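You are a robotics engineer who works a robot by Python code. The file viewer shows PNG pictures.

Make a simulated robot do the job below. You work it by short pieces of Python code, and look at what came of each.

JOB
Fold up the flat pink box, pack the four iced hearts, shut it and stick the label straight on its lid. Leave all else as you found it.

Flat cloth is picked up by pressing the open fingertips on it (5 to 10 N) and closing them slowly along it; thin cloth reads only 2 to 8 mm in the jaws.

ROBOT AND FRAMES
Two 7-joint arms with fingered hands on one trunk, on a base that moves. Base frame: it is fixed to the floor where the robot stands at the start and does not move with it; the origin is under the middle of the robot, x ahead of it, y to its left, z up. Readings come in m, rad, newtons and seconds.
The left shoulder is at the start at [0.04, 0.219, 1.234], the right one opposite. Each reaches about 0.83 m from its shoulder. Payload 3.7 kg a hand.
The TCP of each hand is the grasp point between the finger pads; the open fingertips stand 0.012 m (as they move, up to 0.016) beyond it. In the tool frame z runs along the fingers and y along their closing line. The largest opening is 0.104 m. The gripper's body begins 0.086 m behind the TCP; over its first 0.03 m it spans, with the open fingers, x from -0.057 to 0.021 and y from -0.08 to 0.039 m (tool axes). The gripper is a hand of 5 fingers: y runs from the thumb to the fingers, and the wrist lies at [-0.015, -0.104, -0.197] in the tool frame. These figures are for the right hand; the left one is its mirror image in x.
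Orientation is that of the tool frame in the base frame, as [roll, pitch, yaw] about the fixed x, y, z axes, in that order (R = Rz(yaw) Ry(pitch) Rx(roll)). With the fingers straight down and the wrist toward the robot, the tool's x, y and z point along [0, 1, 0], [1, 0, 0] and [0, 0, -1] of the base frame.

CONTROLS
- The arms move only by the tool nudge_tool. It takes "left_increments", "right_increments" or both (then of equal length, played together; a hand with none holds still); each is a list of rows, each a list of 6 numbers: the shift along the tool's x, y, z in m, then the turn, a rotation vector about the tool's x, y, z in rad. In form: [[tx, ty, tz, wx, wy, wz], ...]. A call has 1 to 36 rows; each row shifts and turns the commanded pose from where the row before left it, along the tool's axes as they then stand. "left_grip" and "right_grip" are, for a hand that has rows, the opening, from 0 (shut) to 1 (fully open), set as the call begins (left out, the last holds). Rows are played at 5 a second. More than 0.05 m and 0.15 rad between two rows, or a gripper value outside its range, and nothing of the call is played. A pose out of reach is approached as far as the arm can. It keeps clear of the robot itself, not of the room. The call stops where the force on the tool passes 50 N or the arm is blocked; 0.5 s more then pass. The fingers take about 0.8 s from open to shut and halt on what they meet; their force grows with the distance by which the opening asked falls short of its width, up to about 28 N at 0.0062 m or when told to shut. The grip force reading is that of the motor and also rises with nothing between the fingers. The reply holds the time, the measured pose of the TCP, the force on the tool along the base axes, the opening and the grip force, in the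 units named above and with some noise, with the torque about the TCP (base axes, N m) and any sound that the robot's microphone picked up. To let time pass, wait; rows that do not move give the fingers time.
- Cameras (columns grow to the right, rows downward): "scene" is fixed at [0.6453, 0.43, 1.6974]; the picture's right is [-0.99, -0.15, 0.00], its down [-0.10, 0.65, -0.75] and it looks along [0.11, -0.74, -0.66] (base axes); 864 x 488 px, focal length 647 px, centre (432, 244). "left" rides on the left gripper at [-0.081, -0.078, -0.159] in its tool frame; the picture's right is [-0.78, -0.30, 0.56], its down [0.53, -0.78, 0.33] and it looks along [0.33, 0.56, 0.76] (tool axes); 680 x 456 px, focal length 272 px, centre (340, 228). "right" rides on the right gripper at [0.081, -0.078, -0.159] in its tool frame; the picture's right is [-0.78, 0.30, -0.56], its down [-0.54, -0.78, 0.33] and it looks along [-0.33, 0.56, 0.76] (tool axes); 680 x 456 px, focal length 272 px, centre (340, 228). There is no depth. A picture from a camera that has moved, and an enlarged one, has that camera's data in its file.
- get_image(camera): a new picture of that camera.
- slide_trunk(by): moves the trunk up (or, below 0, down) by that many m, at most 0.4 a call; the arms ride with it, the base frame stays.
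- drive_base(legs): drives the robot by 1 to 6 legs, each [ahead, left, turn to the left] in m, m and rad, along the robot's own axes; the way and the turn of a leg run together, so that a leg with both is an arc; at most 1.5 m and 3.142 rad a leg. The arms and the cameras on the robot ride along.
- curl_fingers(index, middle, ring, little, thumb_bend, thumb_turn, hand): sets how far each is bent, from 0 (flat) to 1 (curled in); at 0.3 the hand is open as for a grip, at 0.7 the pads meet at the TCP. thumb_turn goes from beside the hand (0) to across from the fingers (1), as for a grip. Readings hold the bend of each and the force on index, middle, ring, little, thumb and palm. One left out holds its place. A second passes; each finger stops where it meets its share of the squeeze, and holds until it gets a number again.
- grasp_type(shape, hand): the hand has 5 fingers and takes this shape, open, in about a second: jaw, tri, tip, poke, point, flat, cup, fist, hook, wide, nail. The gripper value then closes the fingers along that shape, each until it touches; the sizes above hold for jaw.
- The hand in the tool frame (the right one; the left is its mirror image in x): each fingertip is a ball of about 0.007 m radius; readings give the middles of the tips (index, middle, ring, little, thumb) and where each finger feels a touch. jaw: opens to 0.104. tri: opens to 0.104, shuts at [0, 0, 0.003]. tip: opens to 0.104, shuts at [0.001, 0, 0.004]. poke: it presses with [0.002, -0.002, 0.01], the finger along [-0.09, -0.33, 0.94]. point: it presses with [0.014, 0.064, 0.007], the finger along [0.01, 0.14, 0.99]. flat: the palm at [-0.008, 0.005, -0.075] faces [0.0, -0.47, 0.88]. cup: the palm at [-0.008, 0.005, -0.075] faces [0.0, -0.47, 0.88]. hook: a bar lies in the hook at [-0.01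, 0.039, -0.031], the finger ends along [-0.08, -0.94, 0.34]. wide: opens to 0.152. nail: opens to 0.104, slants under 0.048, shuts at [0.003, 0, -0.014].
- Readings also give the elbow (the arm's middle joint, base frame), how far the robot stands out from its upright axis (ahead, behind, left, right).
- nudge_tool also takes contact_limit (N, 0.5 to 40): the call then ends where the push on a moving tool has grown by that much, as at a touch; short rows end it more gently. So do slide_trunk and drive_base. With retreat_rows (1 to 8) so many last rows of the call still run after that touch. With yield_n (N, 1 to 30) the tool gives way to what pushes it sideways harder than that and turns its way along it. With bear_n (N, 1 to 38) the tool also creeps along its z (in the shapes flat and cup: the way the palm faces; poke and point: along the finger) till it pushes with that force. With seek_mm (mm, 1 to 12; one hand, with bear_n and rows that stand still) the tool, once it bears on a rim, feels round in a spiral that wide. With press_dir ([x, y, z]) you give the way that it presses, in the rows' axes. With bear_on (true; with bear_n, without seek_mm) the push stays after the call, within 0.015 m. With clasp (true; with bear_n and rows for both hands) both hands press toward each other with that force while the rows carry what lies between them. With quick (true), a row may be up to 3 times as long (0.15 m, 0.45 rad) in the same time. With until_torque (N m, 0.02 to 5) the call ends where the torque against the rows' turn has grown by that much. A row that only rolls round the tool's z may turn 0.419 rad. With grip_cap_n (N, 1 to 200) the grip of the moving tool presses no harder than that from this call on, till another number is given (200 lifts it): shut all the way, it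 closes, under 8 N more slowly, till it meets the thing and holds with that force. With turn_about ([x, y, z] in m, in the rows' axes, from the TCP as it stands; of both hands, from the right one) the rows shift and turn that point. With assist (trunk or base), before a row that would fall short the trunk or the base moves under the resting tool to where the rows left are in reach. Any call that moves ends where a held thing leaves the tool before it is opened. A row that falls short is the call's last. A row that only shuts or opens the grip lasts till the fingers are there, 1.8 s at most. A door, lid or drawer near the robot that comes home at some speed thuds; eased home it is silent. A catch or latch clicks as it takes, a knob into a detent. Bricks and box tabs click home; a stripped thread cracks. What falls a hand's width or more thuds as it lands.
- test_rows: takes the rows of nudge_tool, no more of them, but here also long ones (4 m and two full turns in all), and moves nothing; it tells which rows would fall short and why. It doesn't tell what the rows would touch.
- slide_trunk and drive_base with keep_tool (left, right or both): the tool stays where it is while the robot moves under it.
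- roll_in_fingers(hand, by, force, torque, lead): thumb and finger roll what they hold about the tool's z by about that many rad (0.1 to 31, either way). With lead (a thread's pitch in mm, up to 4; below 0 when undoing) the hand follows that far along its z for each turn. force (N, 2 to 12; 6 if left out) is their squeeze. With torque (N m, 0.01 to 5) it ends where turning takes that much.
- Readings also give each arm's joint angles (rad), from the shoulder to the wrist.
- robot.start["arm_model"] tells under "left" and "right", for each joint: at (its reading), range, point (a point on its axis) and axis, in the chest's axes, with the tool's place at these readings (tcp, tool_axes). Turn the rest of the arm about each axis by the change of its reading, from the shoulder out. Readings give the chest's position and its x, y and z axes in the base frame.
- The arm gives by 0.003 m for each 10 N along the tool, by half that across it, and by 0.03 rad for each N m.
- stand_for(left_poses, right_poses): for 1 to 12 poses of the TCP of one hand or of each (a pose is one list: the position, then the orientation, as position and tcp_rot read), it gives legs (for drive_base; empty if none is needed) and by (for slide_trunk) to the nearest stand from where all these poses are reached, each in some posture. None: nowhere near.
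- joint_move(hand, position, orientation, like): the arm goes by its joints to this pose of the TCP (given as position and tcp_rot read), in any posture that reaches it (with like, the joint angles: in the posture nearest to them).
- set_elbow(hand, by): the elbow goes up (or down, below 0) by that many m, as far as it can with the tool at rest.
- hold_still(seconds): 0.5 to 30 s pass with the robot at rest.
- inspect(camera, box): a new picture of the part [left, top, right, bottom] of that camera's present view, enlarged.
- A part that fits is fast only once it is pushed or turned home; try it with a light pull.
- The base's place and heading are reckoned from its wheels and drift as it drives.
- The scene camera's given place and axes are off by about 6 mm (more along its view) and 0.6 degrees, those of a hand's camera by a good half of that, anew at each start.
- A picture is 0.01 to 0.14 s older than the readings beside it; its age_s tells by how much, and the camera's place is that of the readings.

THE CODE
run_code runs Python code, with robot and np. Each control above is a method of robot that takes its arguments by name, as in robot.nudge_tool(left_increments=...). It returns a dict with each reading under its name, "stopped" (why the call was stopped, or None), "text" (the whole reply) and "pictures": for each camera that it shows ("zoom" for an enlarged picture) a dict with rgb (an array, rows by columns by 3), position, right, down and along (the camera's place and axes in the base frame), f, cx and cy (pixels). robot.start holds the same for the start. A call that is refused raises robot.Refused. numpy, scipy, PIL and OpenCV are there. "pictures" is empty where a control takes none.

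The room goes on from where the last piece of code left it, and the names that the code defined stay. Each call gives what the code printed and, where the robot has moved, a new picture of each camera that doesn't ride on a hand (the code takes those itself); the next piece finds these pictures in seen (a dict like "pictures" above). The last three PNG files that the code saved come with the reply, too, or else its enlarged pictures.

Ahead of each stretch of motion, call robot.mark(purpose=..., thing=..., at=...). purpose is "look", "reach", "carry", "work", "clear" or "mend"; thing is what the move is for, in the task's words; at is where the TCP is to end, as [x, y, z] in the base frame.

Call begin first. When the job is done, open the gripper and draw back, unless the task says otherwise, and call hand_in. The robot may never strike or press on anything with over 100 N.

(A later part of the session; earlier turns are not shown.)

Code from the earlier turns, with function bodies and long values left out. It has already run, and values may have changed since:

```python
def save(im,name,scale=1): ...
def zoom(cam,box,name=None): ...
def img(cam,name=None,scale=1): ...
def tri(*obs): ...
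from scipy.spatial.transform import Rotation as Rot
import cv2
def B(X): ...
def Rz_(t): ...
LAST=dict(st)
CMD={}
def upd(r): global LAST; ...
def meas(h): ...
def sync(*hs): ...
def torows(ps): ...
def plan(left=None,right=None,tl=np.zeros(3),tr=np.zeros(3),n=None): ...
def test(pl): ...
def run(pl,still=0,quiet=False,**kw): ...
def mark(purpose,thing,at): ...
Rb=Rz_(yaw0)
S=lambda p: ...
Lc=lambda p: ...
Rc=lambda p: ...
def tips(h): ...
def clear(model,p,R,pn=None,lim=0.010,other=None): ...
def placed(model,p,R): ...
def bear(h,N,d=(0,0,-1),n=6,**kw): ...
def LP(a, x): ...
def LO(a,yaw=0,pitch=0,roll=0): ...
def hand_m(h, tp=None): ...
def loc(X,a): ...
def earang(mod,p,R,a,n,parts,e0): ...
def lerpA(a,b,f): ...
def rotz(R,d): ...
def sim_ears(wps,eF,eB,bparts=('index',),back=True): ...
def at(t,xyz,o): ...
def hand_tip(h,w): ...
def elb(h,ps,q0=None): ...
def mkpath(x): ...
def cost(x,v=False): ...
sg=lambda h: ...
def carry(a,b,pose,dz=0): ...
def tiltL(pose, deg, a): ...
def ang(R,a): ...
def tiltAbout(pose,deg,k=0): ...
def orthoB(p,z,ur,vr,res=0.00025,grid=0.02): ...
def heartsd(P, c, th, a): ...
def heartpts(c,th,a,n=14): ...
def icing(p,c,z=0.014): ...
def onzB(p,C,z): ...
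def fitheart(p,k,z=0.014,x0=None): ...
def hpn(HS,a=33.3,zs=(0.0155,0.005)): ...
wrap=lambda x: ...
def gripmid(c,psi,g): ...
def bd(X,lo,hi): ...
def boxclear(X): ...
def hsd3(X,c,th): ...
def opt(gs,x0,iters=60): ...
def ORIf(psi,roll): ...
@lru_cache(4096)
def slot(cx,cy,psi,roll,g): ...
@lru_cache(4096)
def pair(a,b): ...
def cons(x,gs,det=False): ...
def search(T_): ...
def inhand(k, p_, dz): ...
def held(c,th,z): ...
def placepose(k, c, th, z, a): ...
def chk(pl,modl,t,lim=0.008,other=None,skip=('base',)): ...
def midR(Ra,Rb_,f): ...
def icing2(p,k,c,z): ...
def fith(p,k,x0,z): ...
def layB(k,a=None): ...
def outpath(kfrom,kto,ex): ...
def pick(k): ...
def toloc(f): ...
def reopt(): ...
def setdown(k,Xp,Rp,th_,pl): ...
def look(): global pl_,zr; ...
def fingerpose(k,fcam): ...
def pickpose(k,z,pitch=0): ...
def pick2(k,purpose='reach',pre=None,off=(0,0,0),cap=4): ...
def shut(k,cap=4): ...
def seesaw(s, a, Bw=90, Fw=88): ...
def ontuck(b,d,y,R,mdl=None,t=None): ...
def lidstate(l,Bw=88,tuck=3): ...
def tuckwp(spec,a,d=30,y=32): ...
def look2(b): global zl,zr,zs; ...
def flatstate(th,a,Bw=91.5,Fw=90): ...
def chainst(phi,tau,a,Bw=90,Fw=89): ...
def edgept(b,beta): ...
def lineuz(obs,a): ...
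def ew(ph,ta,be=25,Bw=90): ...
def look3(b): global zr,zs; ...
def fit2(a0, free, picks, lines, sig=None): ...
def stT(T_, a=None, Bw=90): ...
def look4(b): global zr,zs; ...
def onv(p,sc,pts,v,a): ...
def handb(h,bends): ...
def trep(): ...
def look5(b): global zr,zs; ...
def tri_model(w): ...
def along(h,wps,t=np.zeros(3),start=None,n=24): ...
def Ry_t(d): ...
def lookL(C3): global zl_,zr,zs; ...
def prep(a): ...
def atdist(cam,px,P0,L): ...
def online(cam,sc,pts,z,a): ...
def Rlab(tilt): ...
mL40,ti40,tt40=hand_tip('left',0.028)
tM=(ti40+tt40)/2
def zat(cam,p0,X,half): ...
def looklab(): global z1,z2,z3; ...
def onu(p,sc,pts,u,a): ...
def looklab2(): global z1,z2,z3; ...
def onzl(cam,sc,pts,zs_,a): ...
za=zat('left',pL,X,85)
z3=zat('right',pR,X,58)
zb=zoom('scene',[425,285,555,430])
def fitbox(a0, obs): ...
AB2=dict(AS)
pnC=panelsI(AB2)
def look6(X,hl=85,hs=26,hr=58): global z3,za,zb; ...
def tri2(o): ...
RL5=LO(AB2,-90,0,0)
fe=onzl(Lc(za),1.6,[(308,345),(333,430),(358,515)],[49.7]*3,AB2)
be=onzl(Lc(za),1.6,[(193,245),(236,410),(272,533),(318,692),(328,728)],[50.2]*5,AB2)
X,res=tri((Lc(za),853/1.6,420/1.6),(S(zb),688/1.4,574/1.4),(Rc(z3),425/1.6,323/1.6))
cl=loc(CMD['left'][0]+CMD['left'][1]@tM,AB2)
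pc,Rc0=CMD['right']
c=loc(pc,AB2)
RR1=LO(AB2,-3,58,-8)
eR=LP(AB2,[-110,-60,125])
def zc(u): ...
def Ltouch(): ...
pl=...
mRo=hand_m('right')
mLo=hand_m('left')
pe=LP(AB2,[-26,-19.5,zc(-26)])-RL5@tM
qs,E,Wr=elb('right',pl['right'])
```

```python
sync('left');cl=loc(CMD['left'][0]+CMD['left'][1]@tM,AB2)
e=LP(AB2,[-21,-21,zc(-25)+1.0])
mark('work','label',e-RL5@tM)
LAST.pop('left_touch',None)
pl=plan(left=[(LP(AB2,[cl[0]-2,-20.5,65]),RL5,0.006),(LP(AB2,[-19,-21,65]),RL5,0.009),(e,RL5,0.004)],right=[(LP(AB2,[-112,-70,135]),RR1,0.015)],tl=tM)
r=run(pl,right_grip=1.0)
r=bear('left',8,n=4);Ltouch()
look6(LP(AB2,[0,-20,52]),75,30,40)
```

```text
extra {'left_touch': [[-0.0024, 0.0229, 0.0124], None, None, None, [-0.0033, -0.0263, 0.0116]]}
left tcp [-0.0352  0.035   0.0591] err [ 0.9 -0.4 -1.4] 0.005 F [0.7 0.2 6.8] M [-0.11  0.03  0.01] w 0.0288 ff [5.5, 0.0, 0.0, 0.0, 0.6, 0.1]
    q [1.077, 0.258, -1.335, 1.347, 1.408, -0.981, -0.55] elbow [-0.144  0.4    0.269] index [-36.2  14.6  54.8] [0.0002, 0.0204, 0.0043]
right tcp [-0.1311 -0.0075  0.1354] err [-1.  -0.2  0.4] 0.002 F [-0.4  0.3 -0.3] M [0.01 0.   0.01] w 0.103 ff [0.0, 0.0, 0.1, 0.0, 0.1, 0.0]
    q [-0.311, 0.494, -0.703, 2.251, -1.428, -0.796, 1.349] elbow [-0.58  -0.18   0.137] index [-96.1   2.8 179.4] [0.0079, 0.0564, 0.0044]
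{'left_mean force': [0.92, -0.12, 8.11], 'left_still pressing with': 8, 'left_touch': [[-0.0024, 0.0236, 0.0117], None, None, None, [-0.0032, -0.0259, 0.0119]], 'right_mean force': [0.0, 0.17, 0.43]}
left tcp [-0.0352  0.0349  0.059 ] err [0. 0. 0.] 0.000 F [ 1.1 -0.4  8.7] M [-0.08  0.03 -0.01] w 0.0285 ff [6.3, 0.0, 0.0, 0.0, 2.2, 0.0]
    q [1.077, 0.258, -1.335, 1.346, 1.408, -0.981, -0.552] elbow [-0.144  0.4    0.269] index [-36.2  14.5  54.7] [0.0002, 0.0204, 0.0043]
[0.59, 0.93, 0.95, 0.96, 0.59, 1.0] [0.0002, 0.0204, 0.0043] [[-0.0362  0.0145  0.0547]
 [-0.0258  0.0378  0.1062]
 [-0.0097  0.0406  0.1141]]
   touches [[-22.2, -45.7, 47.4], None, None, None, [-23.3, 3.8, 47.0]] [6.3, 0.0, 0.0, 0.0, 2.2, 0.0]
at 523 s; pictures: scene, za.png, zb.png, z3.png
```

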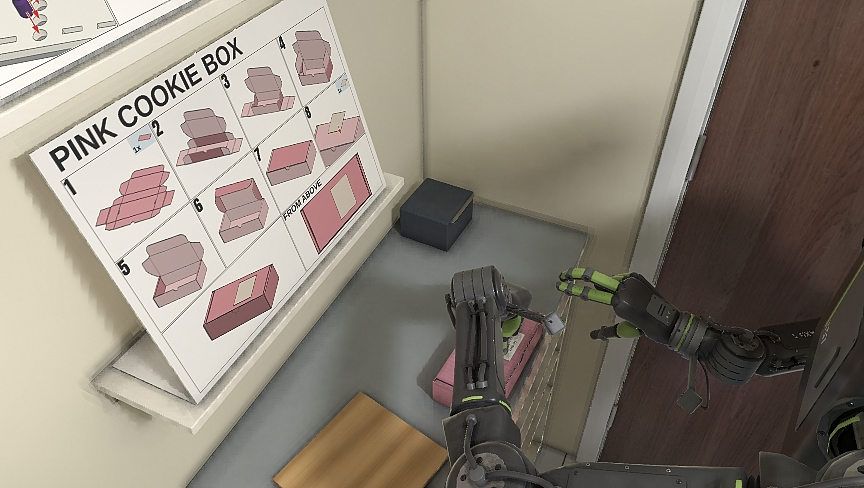

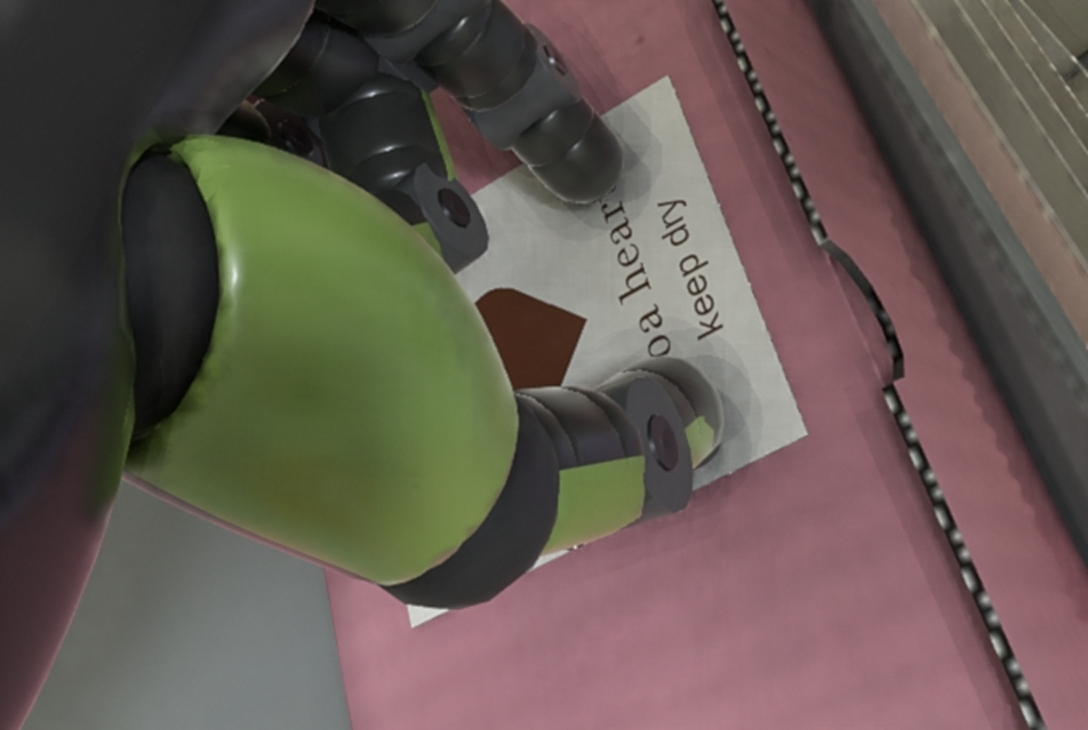

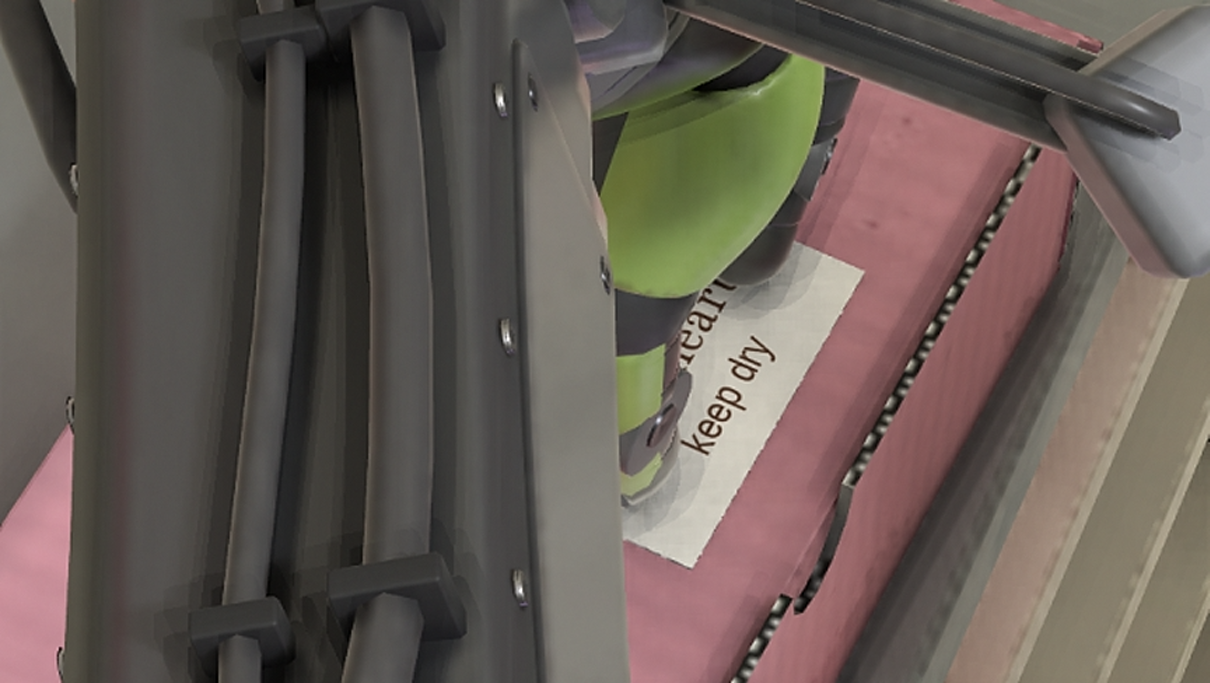

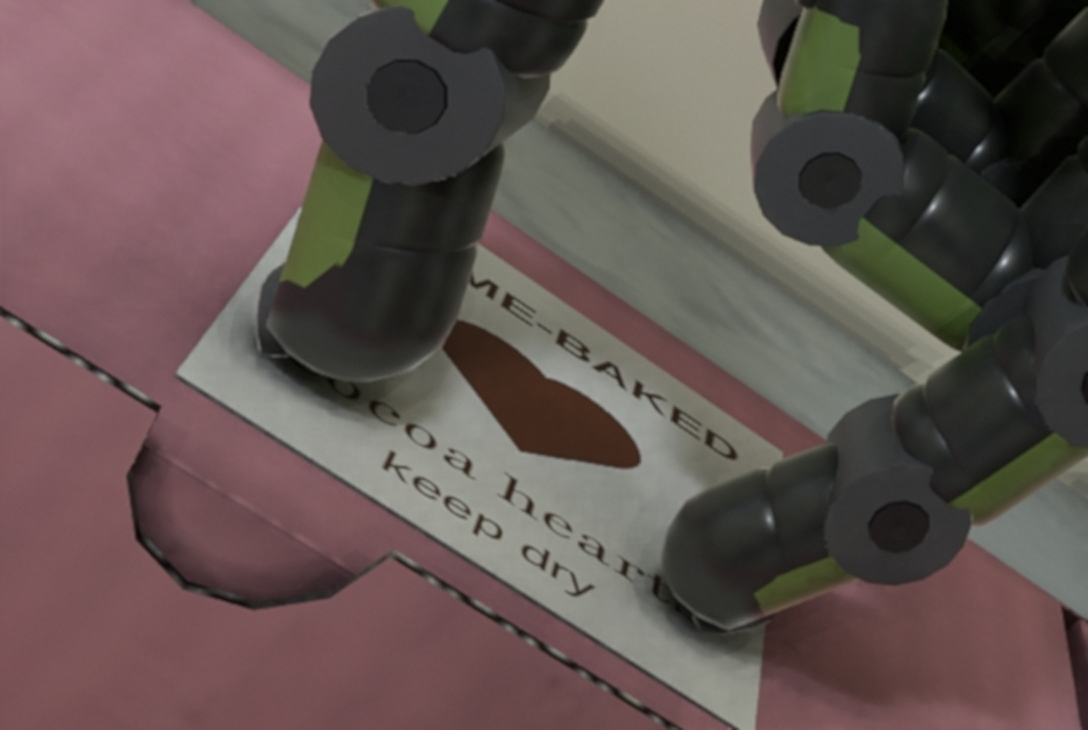

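```python
def wipe(h,ps,N,**kw):
    R=ps[0][1];pd=[float(x) for x in R.T@np.array([0,0,-1.])]
    r=upd(robot.nudge_tool(**{h+'_increments':torows(ps)},bear_n=N,press_dir=pd,bear_on=True,**kw));sync(h)
    print(r.get('stopped'),'F',np.round(Rb.T@np.array(r[h+'_contact_force']),1),'w',r[h+'_gripper_width']);Ltouch();return r
sync('left');p0,R0_=CMD['left'];c0=p0+R0_@tM
mark('work','label',p0)
Rk=Rz_(np.radians(AB2['yaw']))@Rot.from_euler('x',-2.5,degrees=True).as_matrix()@Rz_(-np.radians(AB2['yaw']))@R0_
print(ang(R0_,AB2),ang(Rk,AB2),(Rk@tt40-R0_@tt40)*1000)
ps=[(p0,R0_),(c0-midR(R0_,Rk,0.5)@tM,midR(R0_,Rk,0.5)),(c0-Rk@tM,Rk),(c0-Rk@tM,Rk),(c0-Rk@tM,Rk)]
r=wipe('left',ps,8)
p0,R0_=CMD['left'];c0=p0+R0_@tM
ps=[(p0,R0_)]+[(c0-midR(R0_,RL5,f)@tM,midR(R0_,RL5,f)) for f in (0.35,0.7,1,1,1)]
r=wipe('left',ps,7,left_grip=0.0,grip_cap_n=6)
print(loc(tips('left')[0],AB2),loc(tips('left')[4],AB2))
look6(LP(AB2,[0,-20,52]),75,30,40)
```

```text
[-89.7   0.2  -0.1] [-89.7   2.7  -0.1] [-0.0096 -0.1545 -0.9409]
None F [1.1 0.9 8.5] w 0.0265
   touches [None, None, None, None, [-24.2, 2.7, 49.2]] [0.0, 0.0, 0.0, 0.0, 8.8, 0.0]
None F [0.2 2.1 5.6] w 0.0001
   touches [None, None, None, None, [-23.8, -13.8, 50.7]] [0.1, 0.0, 0.0, 0.0, 8.8, 0.2]
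[-22.4 -24.4  55.2] [-21.  -13.5  56.4]
at 525 s; pictures: scene, za.png, zb.png, z3.png
```

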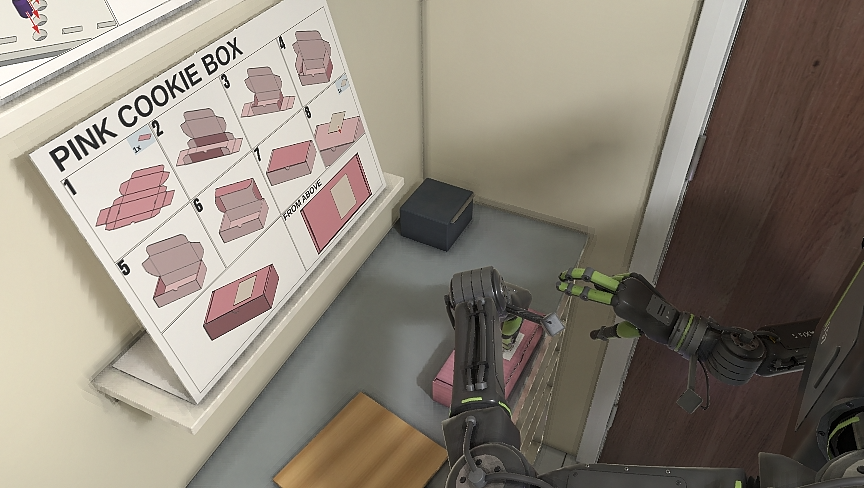

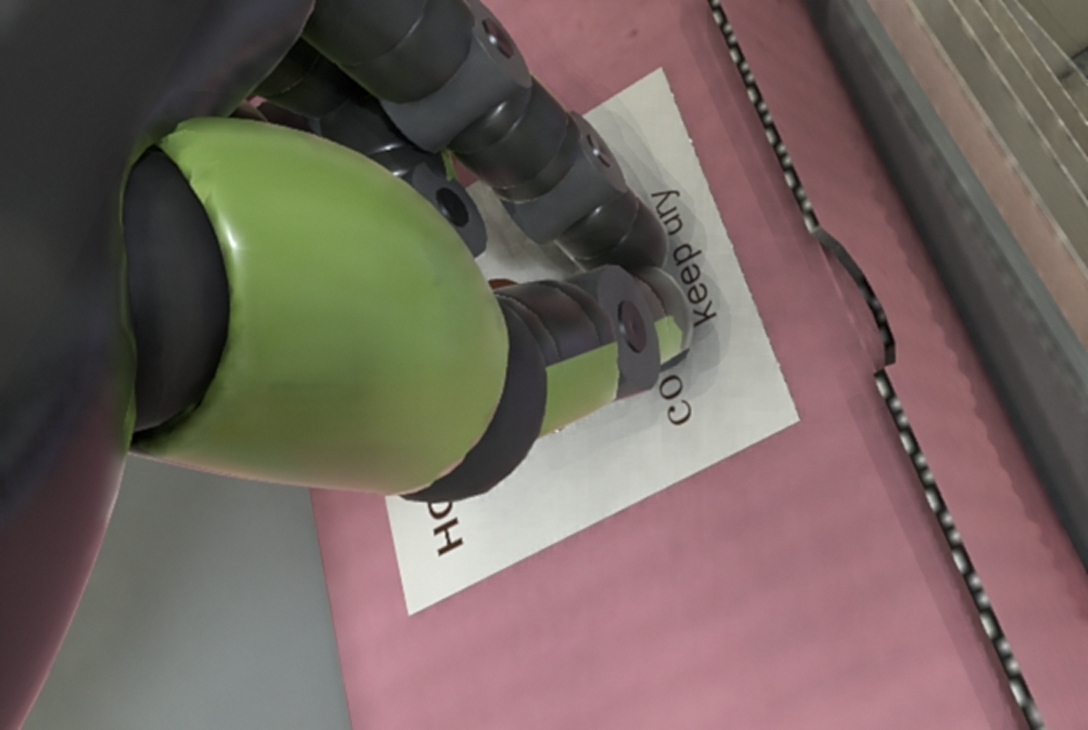

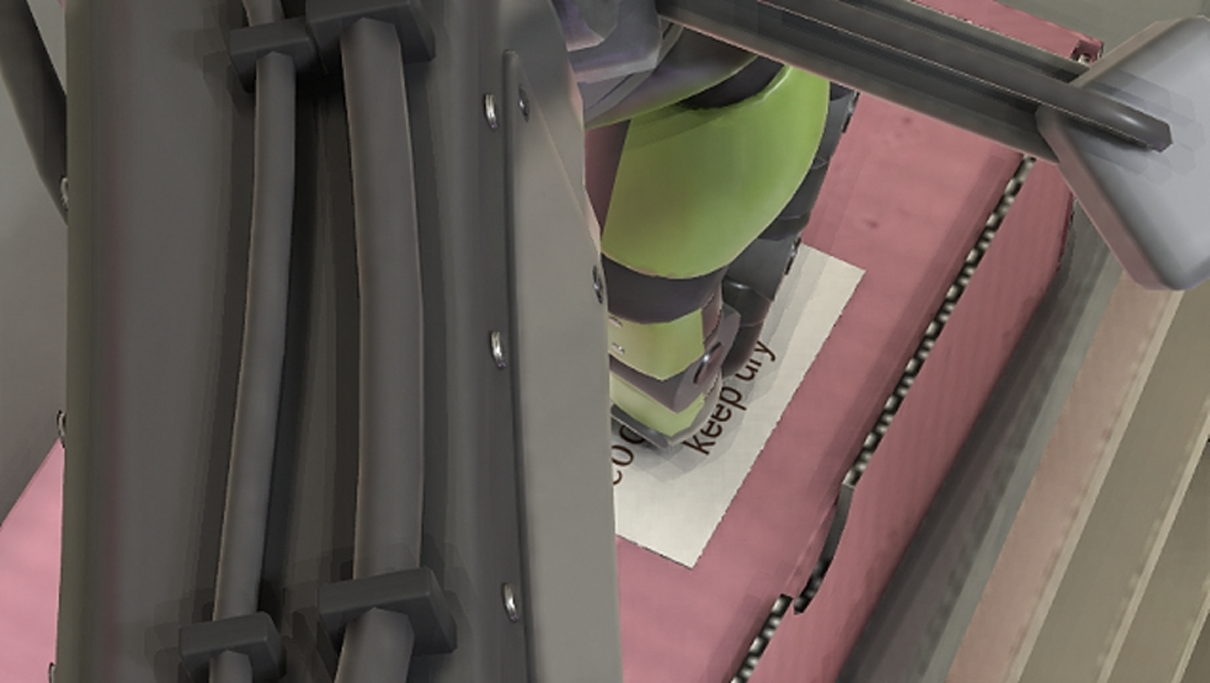

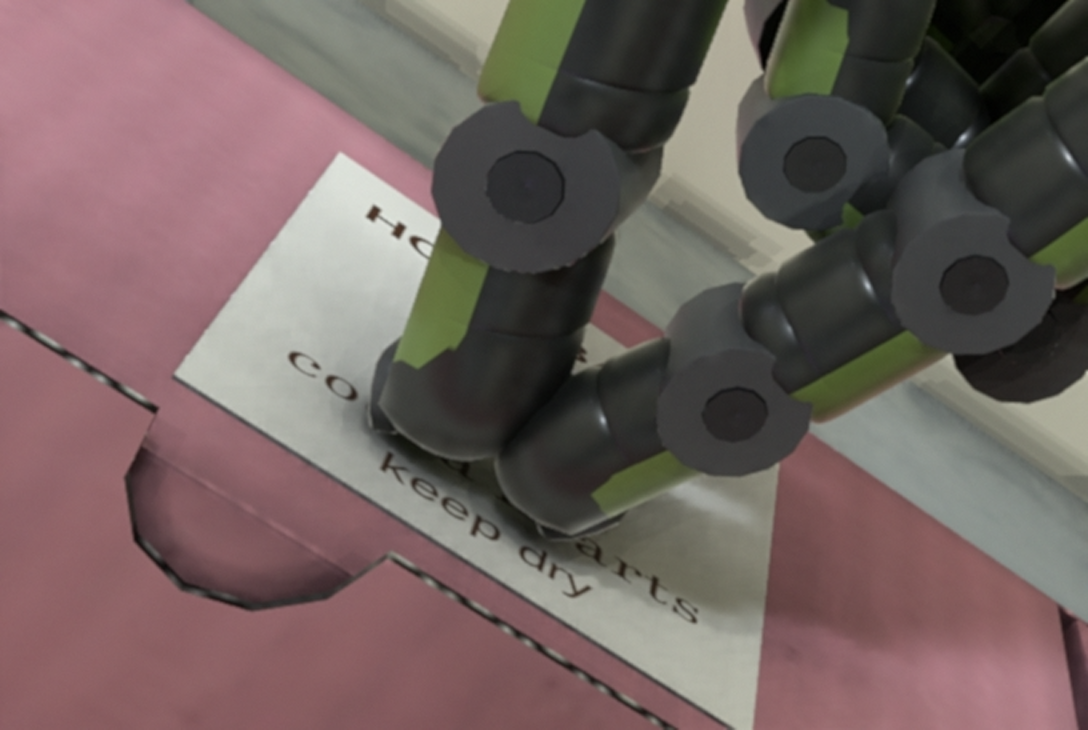

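```python
sync('left');p0,R0_=CMD['left'];c=loc(p0,AB2)
pts=[c+[0,0,0],c+[2,-3,0],c+[7,-5,0.3]]+[c+[x,-5,0.045*x] for x in np.linspace(13,52,8)]+[c+[52,-5,0.045*52]]
ps=[(LP(AB2,x),R0_) for x in pts];ps[0]=(p0,R0_)
mark('work','label',ps[-1][0])
r=wipe('left',ps,6)
print(loc(tips('left')[0],AB2),loc(tips('left')[4],AB2))
look6(LP(AB2,[0,-20,52]),85,34,44)
```

```text
None F [-1.1 -0.8  6.2] w 0.0001
   touches [None, None, None, None, [26.8, -19.3, 52.8]] [0.1, 0.1, 0.1, 0.0, 0.1, 0.0]
[ 28.1 -30.   57.2] [ 28.8 -20.3  58.4]
at 528 s; pictures: scene, za.png, zb.png, z3.png
```

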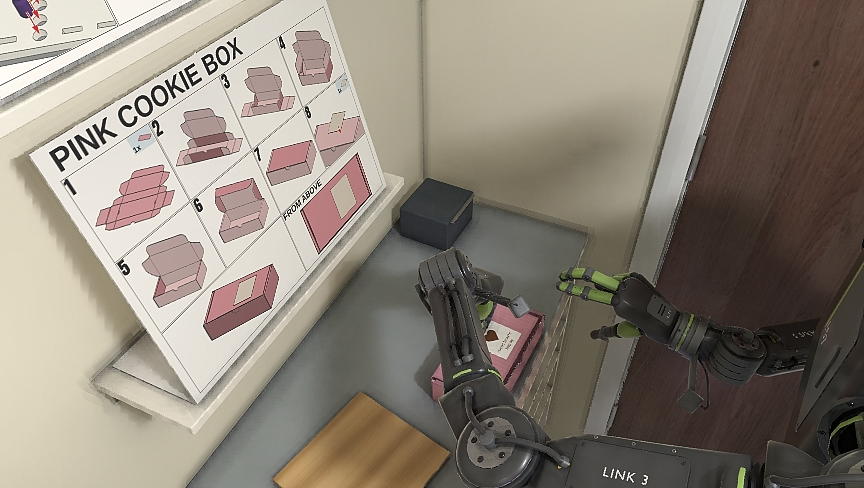

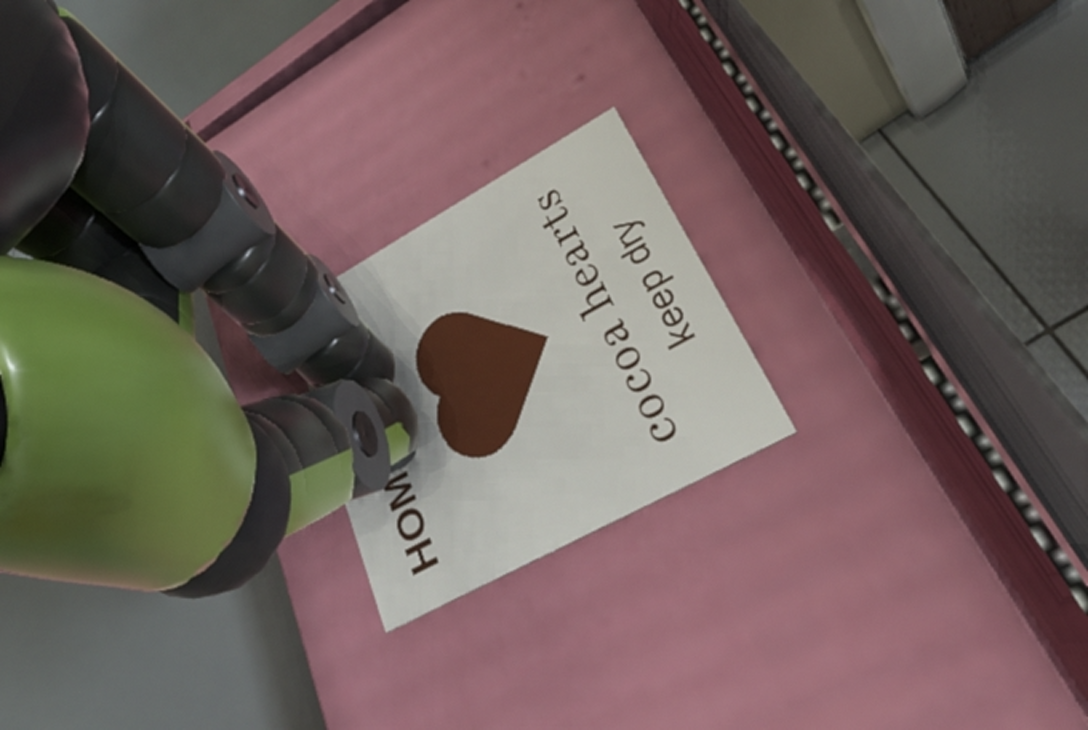

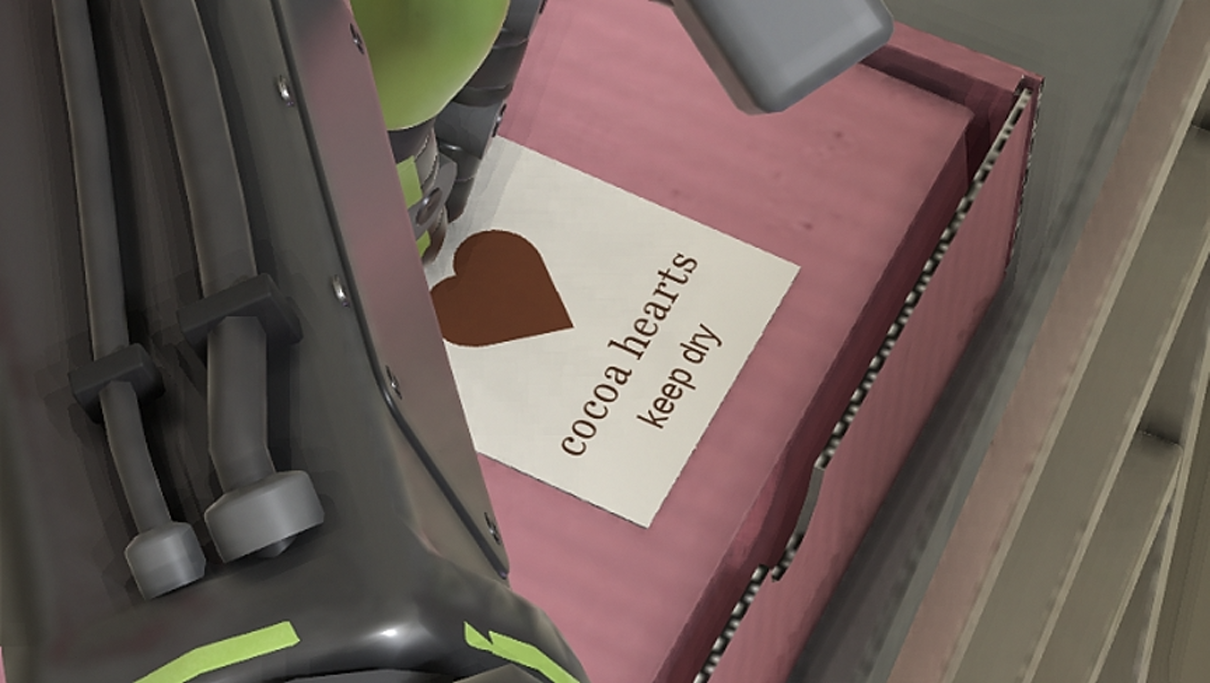

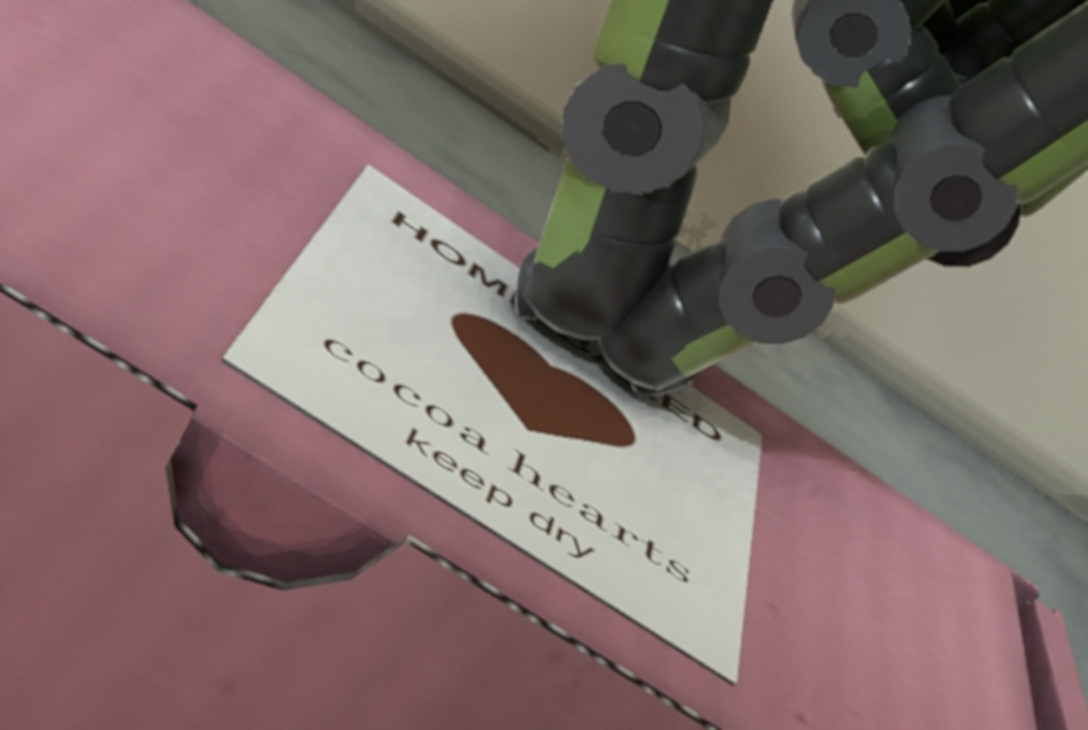

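```python
pL=img('left');save(cv2.resize(pL['rgb'],None,fx=2,fy=2,interpolation=cv2.INTER_CUBIC),'l.png')
print('scene front wall',online(S(zb),1.4,[(705,675),(760,575),(825,455),(930,262),(1020,92)],0.0505,AB2).tolist())
print('scene lid front',online(S(zb),1.4,[(648,680),(800,400),(968,108)],0.047,AB2).tolist())
print('scene label',onzl(S(zb),1.4,[(648,528),(800,268),(497,136)],[47,47,49.3],AB2)[:,:2].tolist())
print('L hinge',online(Lc(za),1.6,[(208,300),(280,555),(328,728)],0.050,AB2).tolist(),'front wall',online(Lc(za),1.6,[(688,8),(830,215),(925,360),(1080,600)],0.0505,AB2).tolist())
print('L label',onzl(Lc(za),1.6,[(387,632),(797,432),(614,106)],[49.6,47,47],AB2)[:,:2].tolist())
zs=zoom('scene',[425,285,555,430]);save(cv2.resize(zs['rgb'],None,fx=1.6,fy=1.6,interpolation=cv2.INTER_CUBIC),'zs.png')
pR=img('right');zr=zat('right',pR,LP(AB2,[-10,0,40]),130);save(cv2.resize(zr['rgb'],None,fx=1.8,fy=1.8,interpolation=cv2.INTER_CUBIC),'zr.png')
```

```text
scene front wall [[-50.4, 35.0], [-50.3, 13.0], [-50.1, -14.3], [-49.8, -60.1], [-49.2, -102.6]]
scene lid front [[-42.1, 37.6], [-41.4, -25.6], [-41.9, -98.1]]
scene label [[-30.2, 10.2], [-30.6, -51.6], [25.0, -52.1]]
L hinge [[58.8, -64.9], [58.9, -11.2], [59.2, 18.1]] front wall [[-48.1, -58.6], [-48.5, -14.7], [-48.3, 9.8], [-47.7, 42.7]]
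L label [[43.6, 8.8], [-28.4, 9.6], [-29.1, -52.6]]
at 528 s; pictures: l.png, zs.png, zr.png
```

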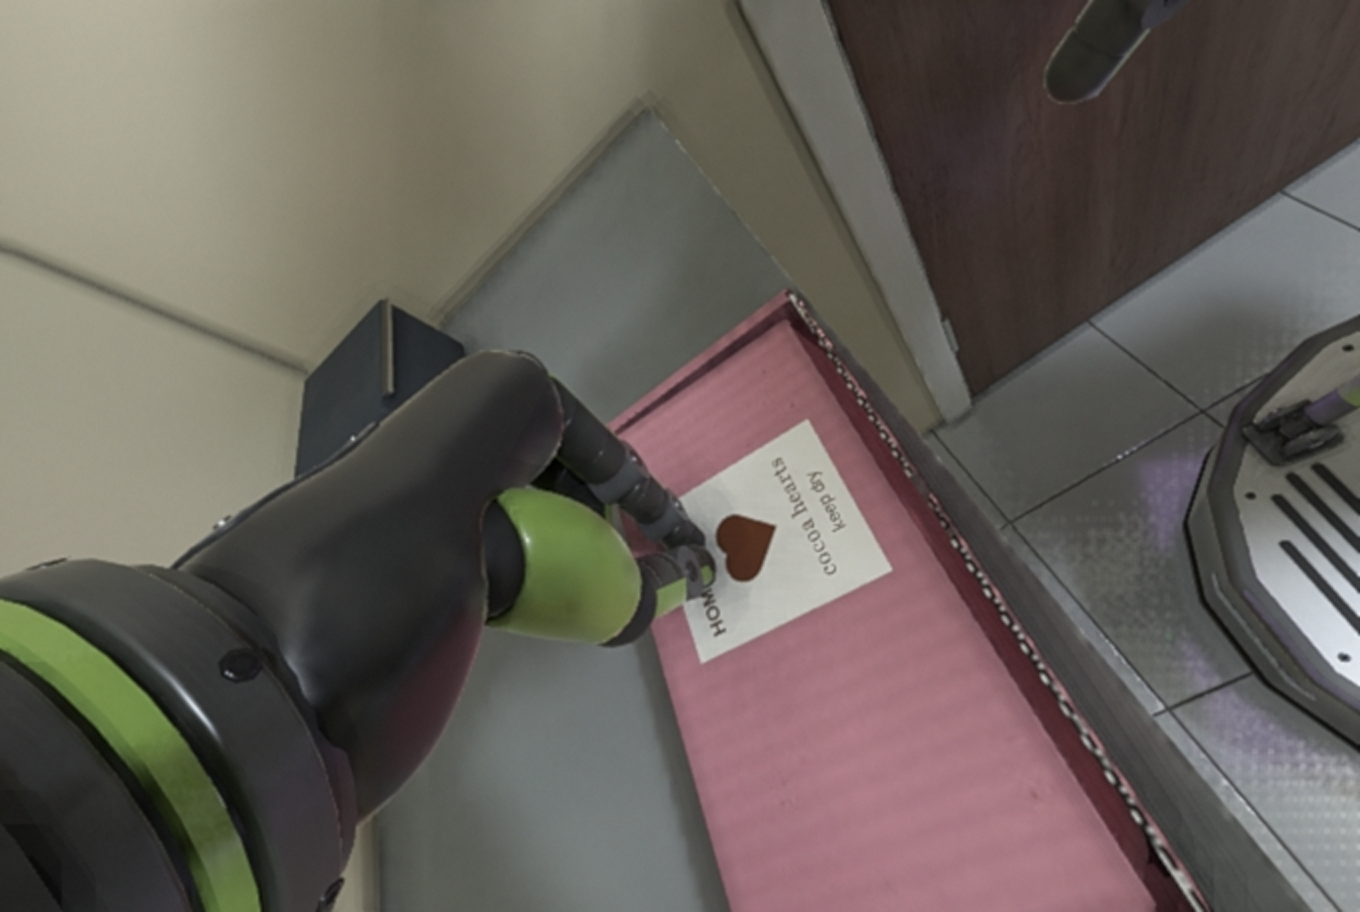

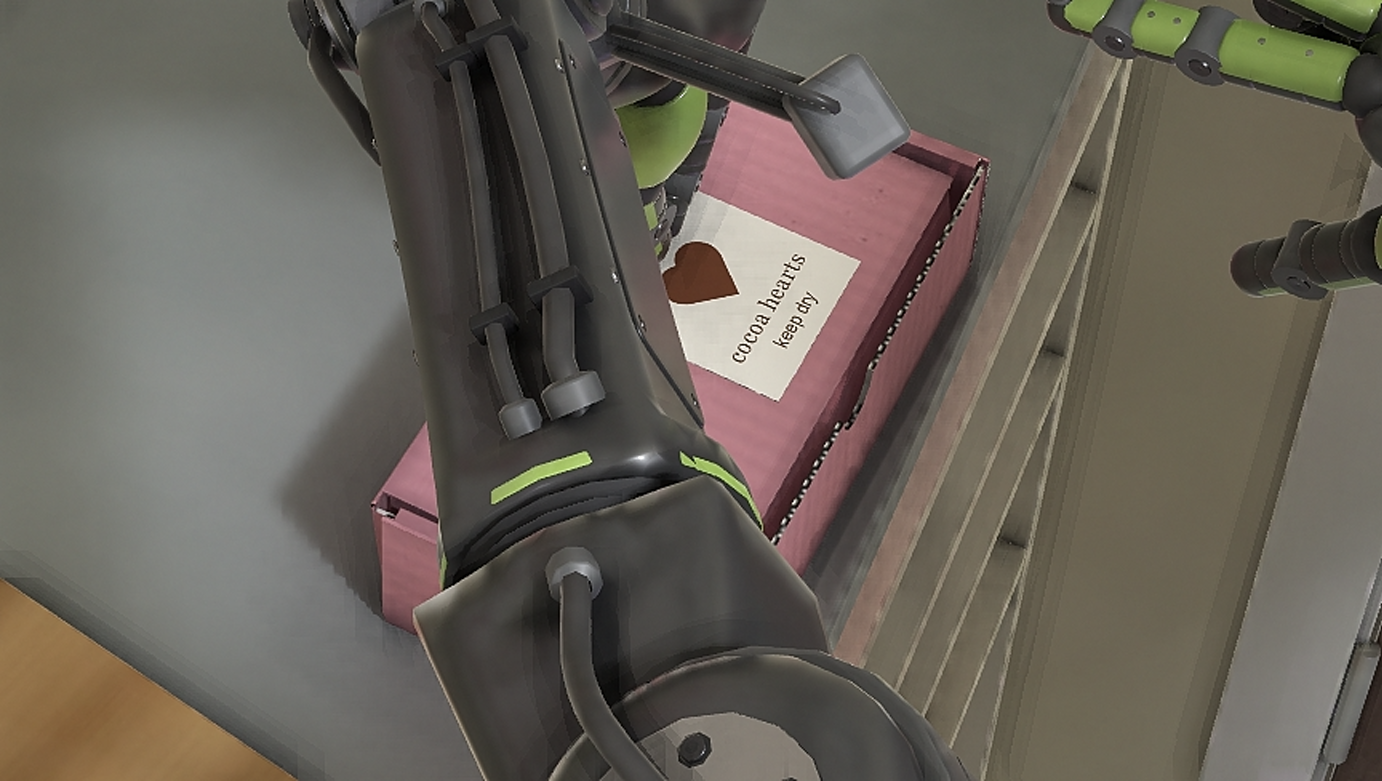

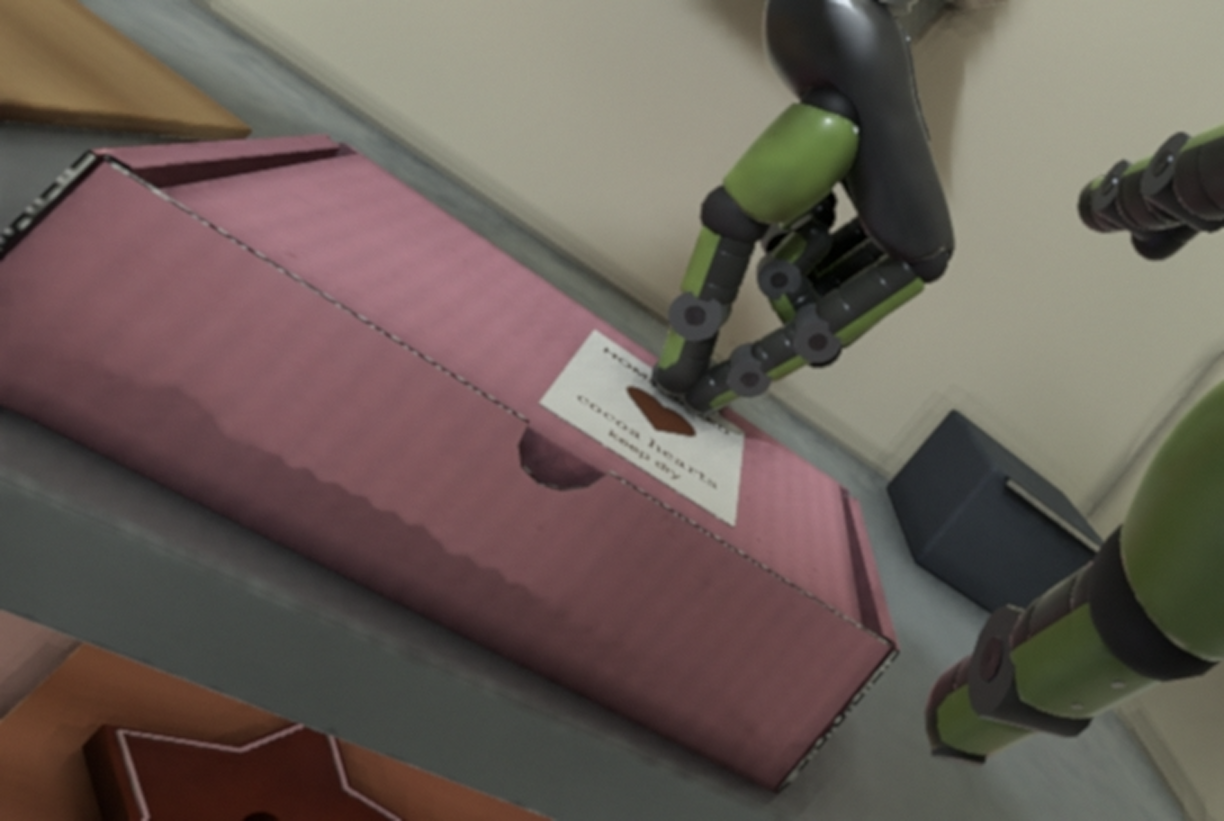

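```python
sync('left');tC=np.array([0,0,0.004]);cl=loc(CMD['left'][0]+CMD['left'][1]@tC,AB2);print(cl)
e=LP(AB2,[70,-16,72])
mark('clear','label',e-RL5@tC)
pl=plan(left=[(LP(AB2,cl+[1,0,8]),RL5,0.005),(LP(AB2,[50,-19,74]),RL5,0.015),(e,RL5,0.015)],tl=tC);test(pl)
r=run(pl,still=2)
zs=zoom('scene',[425,285,555,430]);save(cv2.resize(zs['rgb'],None,fx=1.6,fy=1.6,interpolation=cv2.INTER_CUBIC),'zs.png')
pR=img('right');zr=zat('right',pR,LP(AB2,[-10,0,40]),130);save(cv2.resize(zr['rgb'],None,fx=1.8,fy=1.8,interpolation=cv2.INTER_CUBIC),'zr.png')
pL=img('left');save(cv2.resize(pL['rgb'],None,fx=2,fy=2,interpolation=cv2.INTER_CUBIC),'l.png')
```

```text
[ 29.9 -26.9  57.6]
rows 5 TEST: every row is in reach
left fingertips at the last pose, as now bent (base frame): [[0.702, -0.295, 0.889], [0.714, -0.293, 0.951], [0.729, -0.298, 0.959], [0.741, -0.301, 0.963], [0.706, -0.286, 0.89]]
extra {'left_mean force': [0.06, 0.03, -0.17], 'right_mean force': [0.03, 0.22, 0.23]}
left tcp [0.0565 0.0368 0.0707] err [ 1.7  1.5 -5.3] 0.004 F [ 0.3  0.8 -0.7] M [-0.02  0.02  0.01] w 0.0001 ff [0.1, 0.1, 0.1, 0.1, 0.0, 0.0]
    q [1.162, 0.075, -1.211, 0.82, 1.567, -1.091, -0.949] elbow [-0.135  0.346  0.292] index [54.5 33.8 66.3] [-0.0018, 0.0031, 0.0044]
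at 530 s; pictures: scene, zs.png, zr.png, l.png
```

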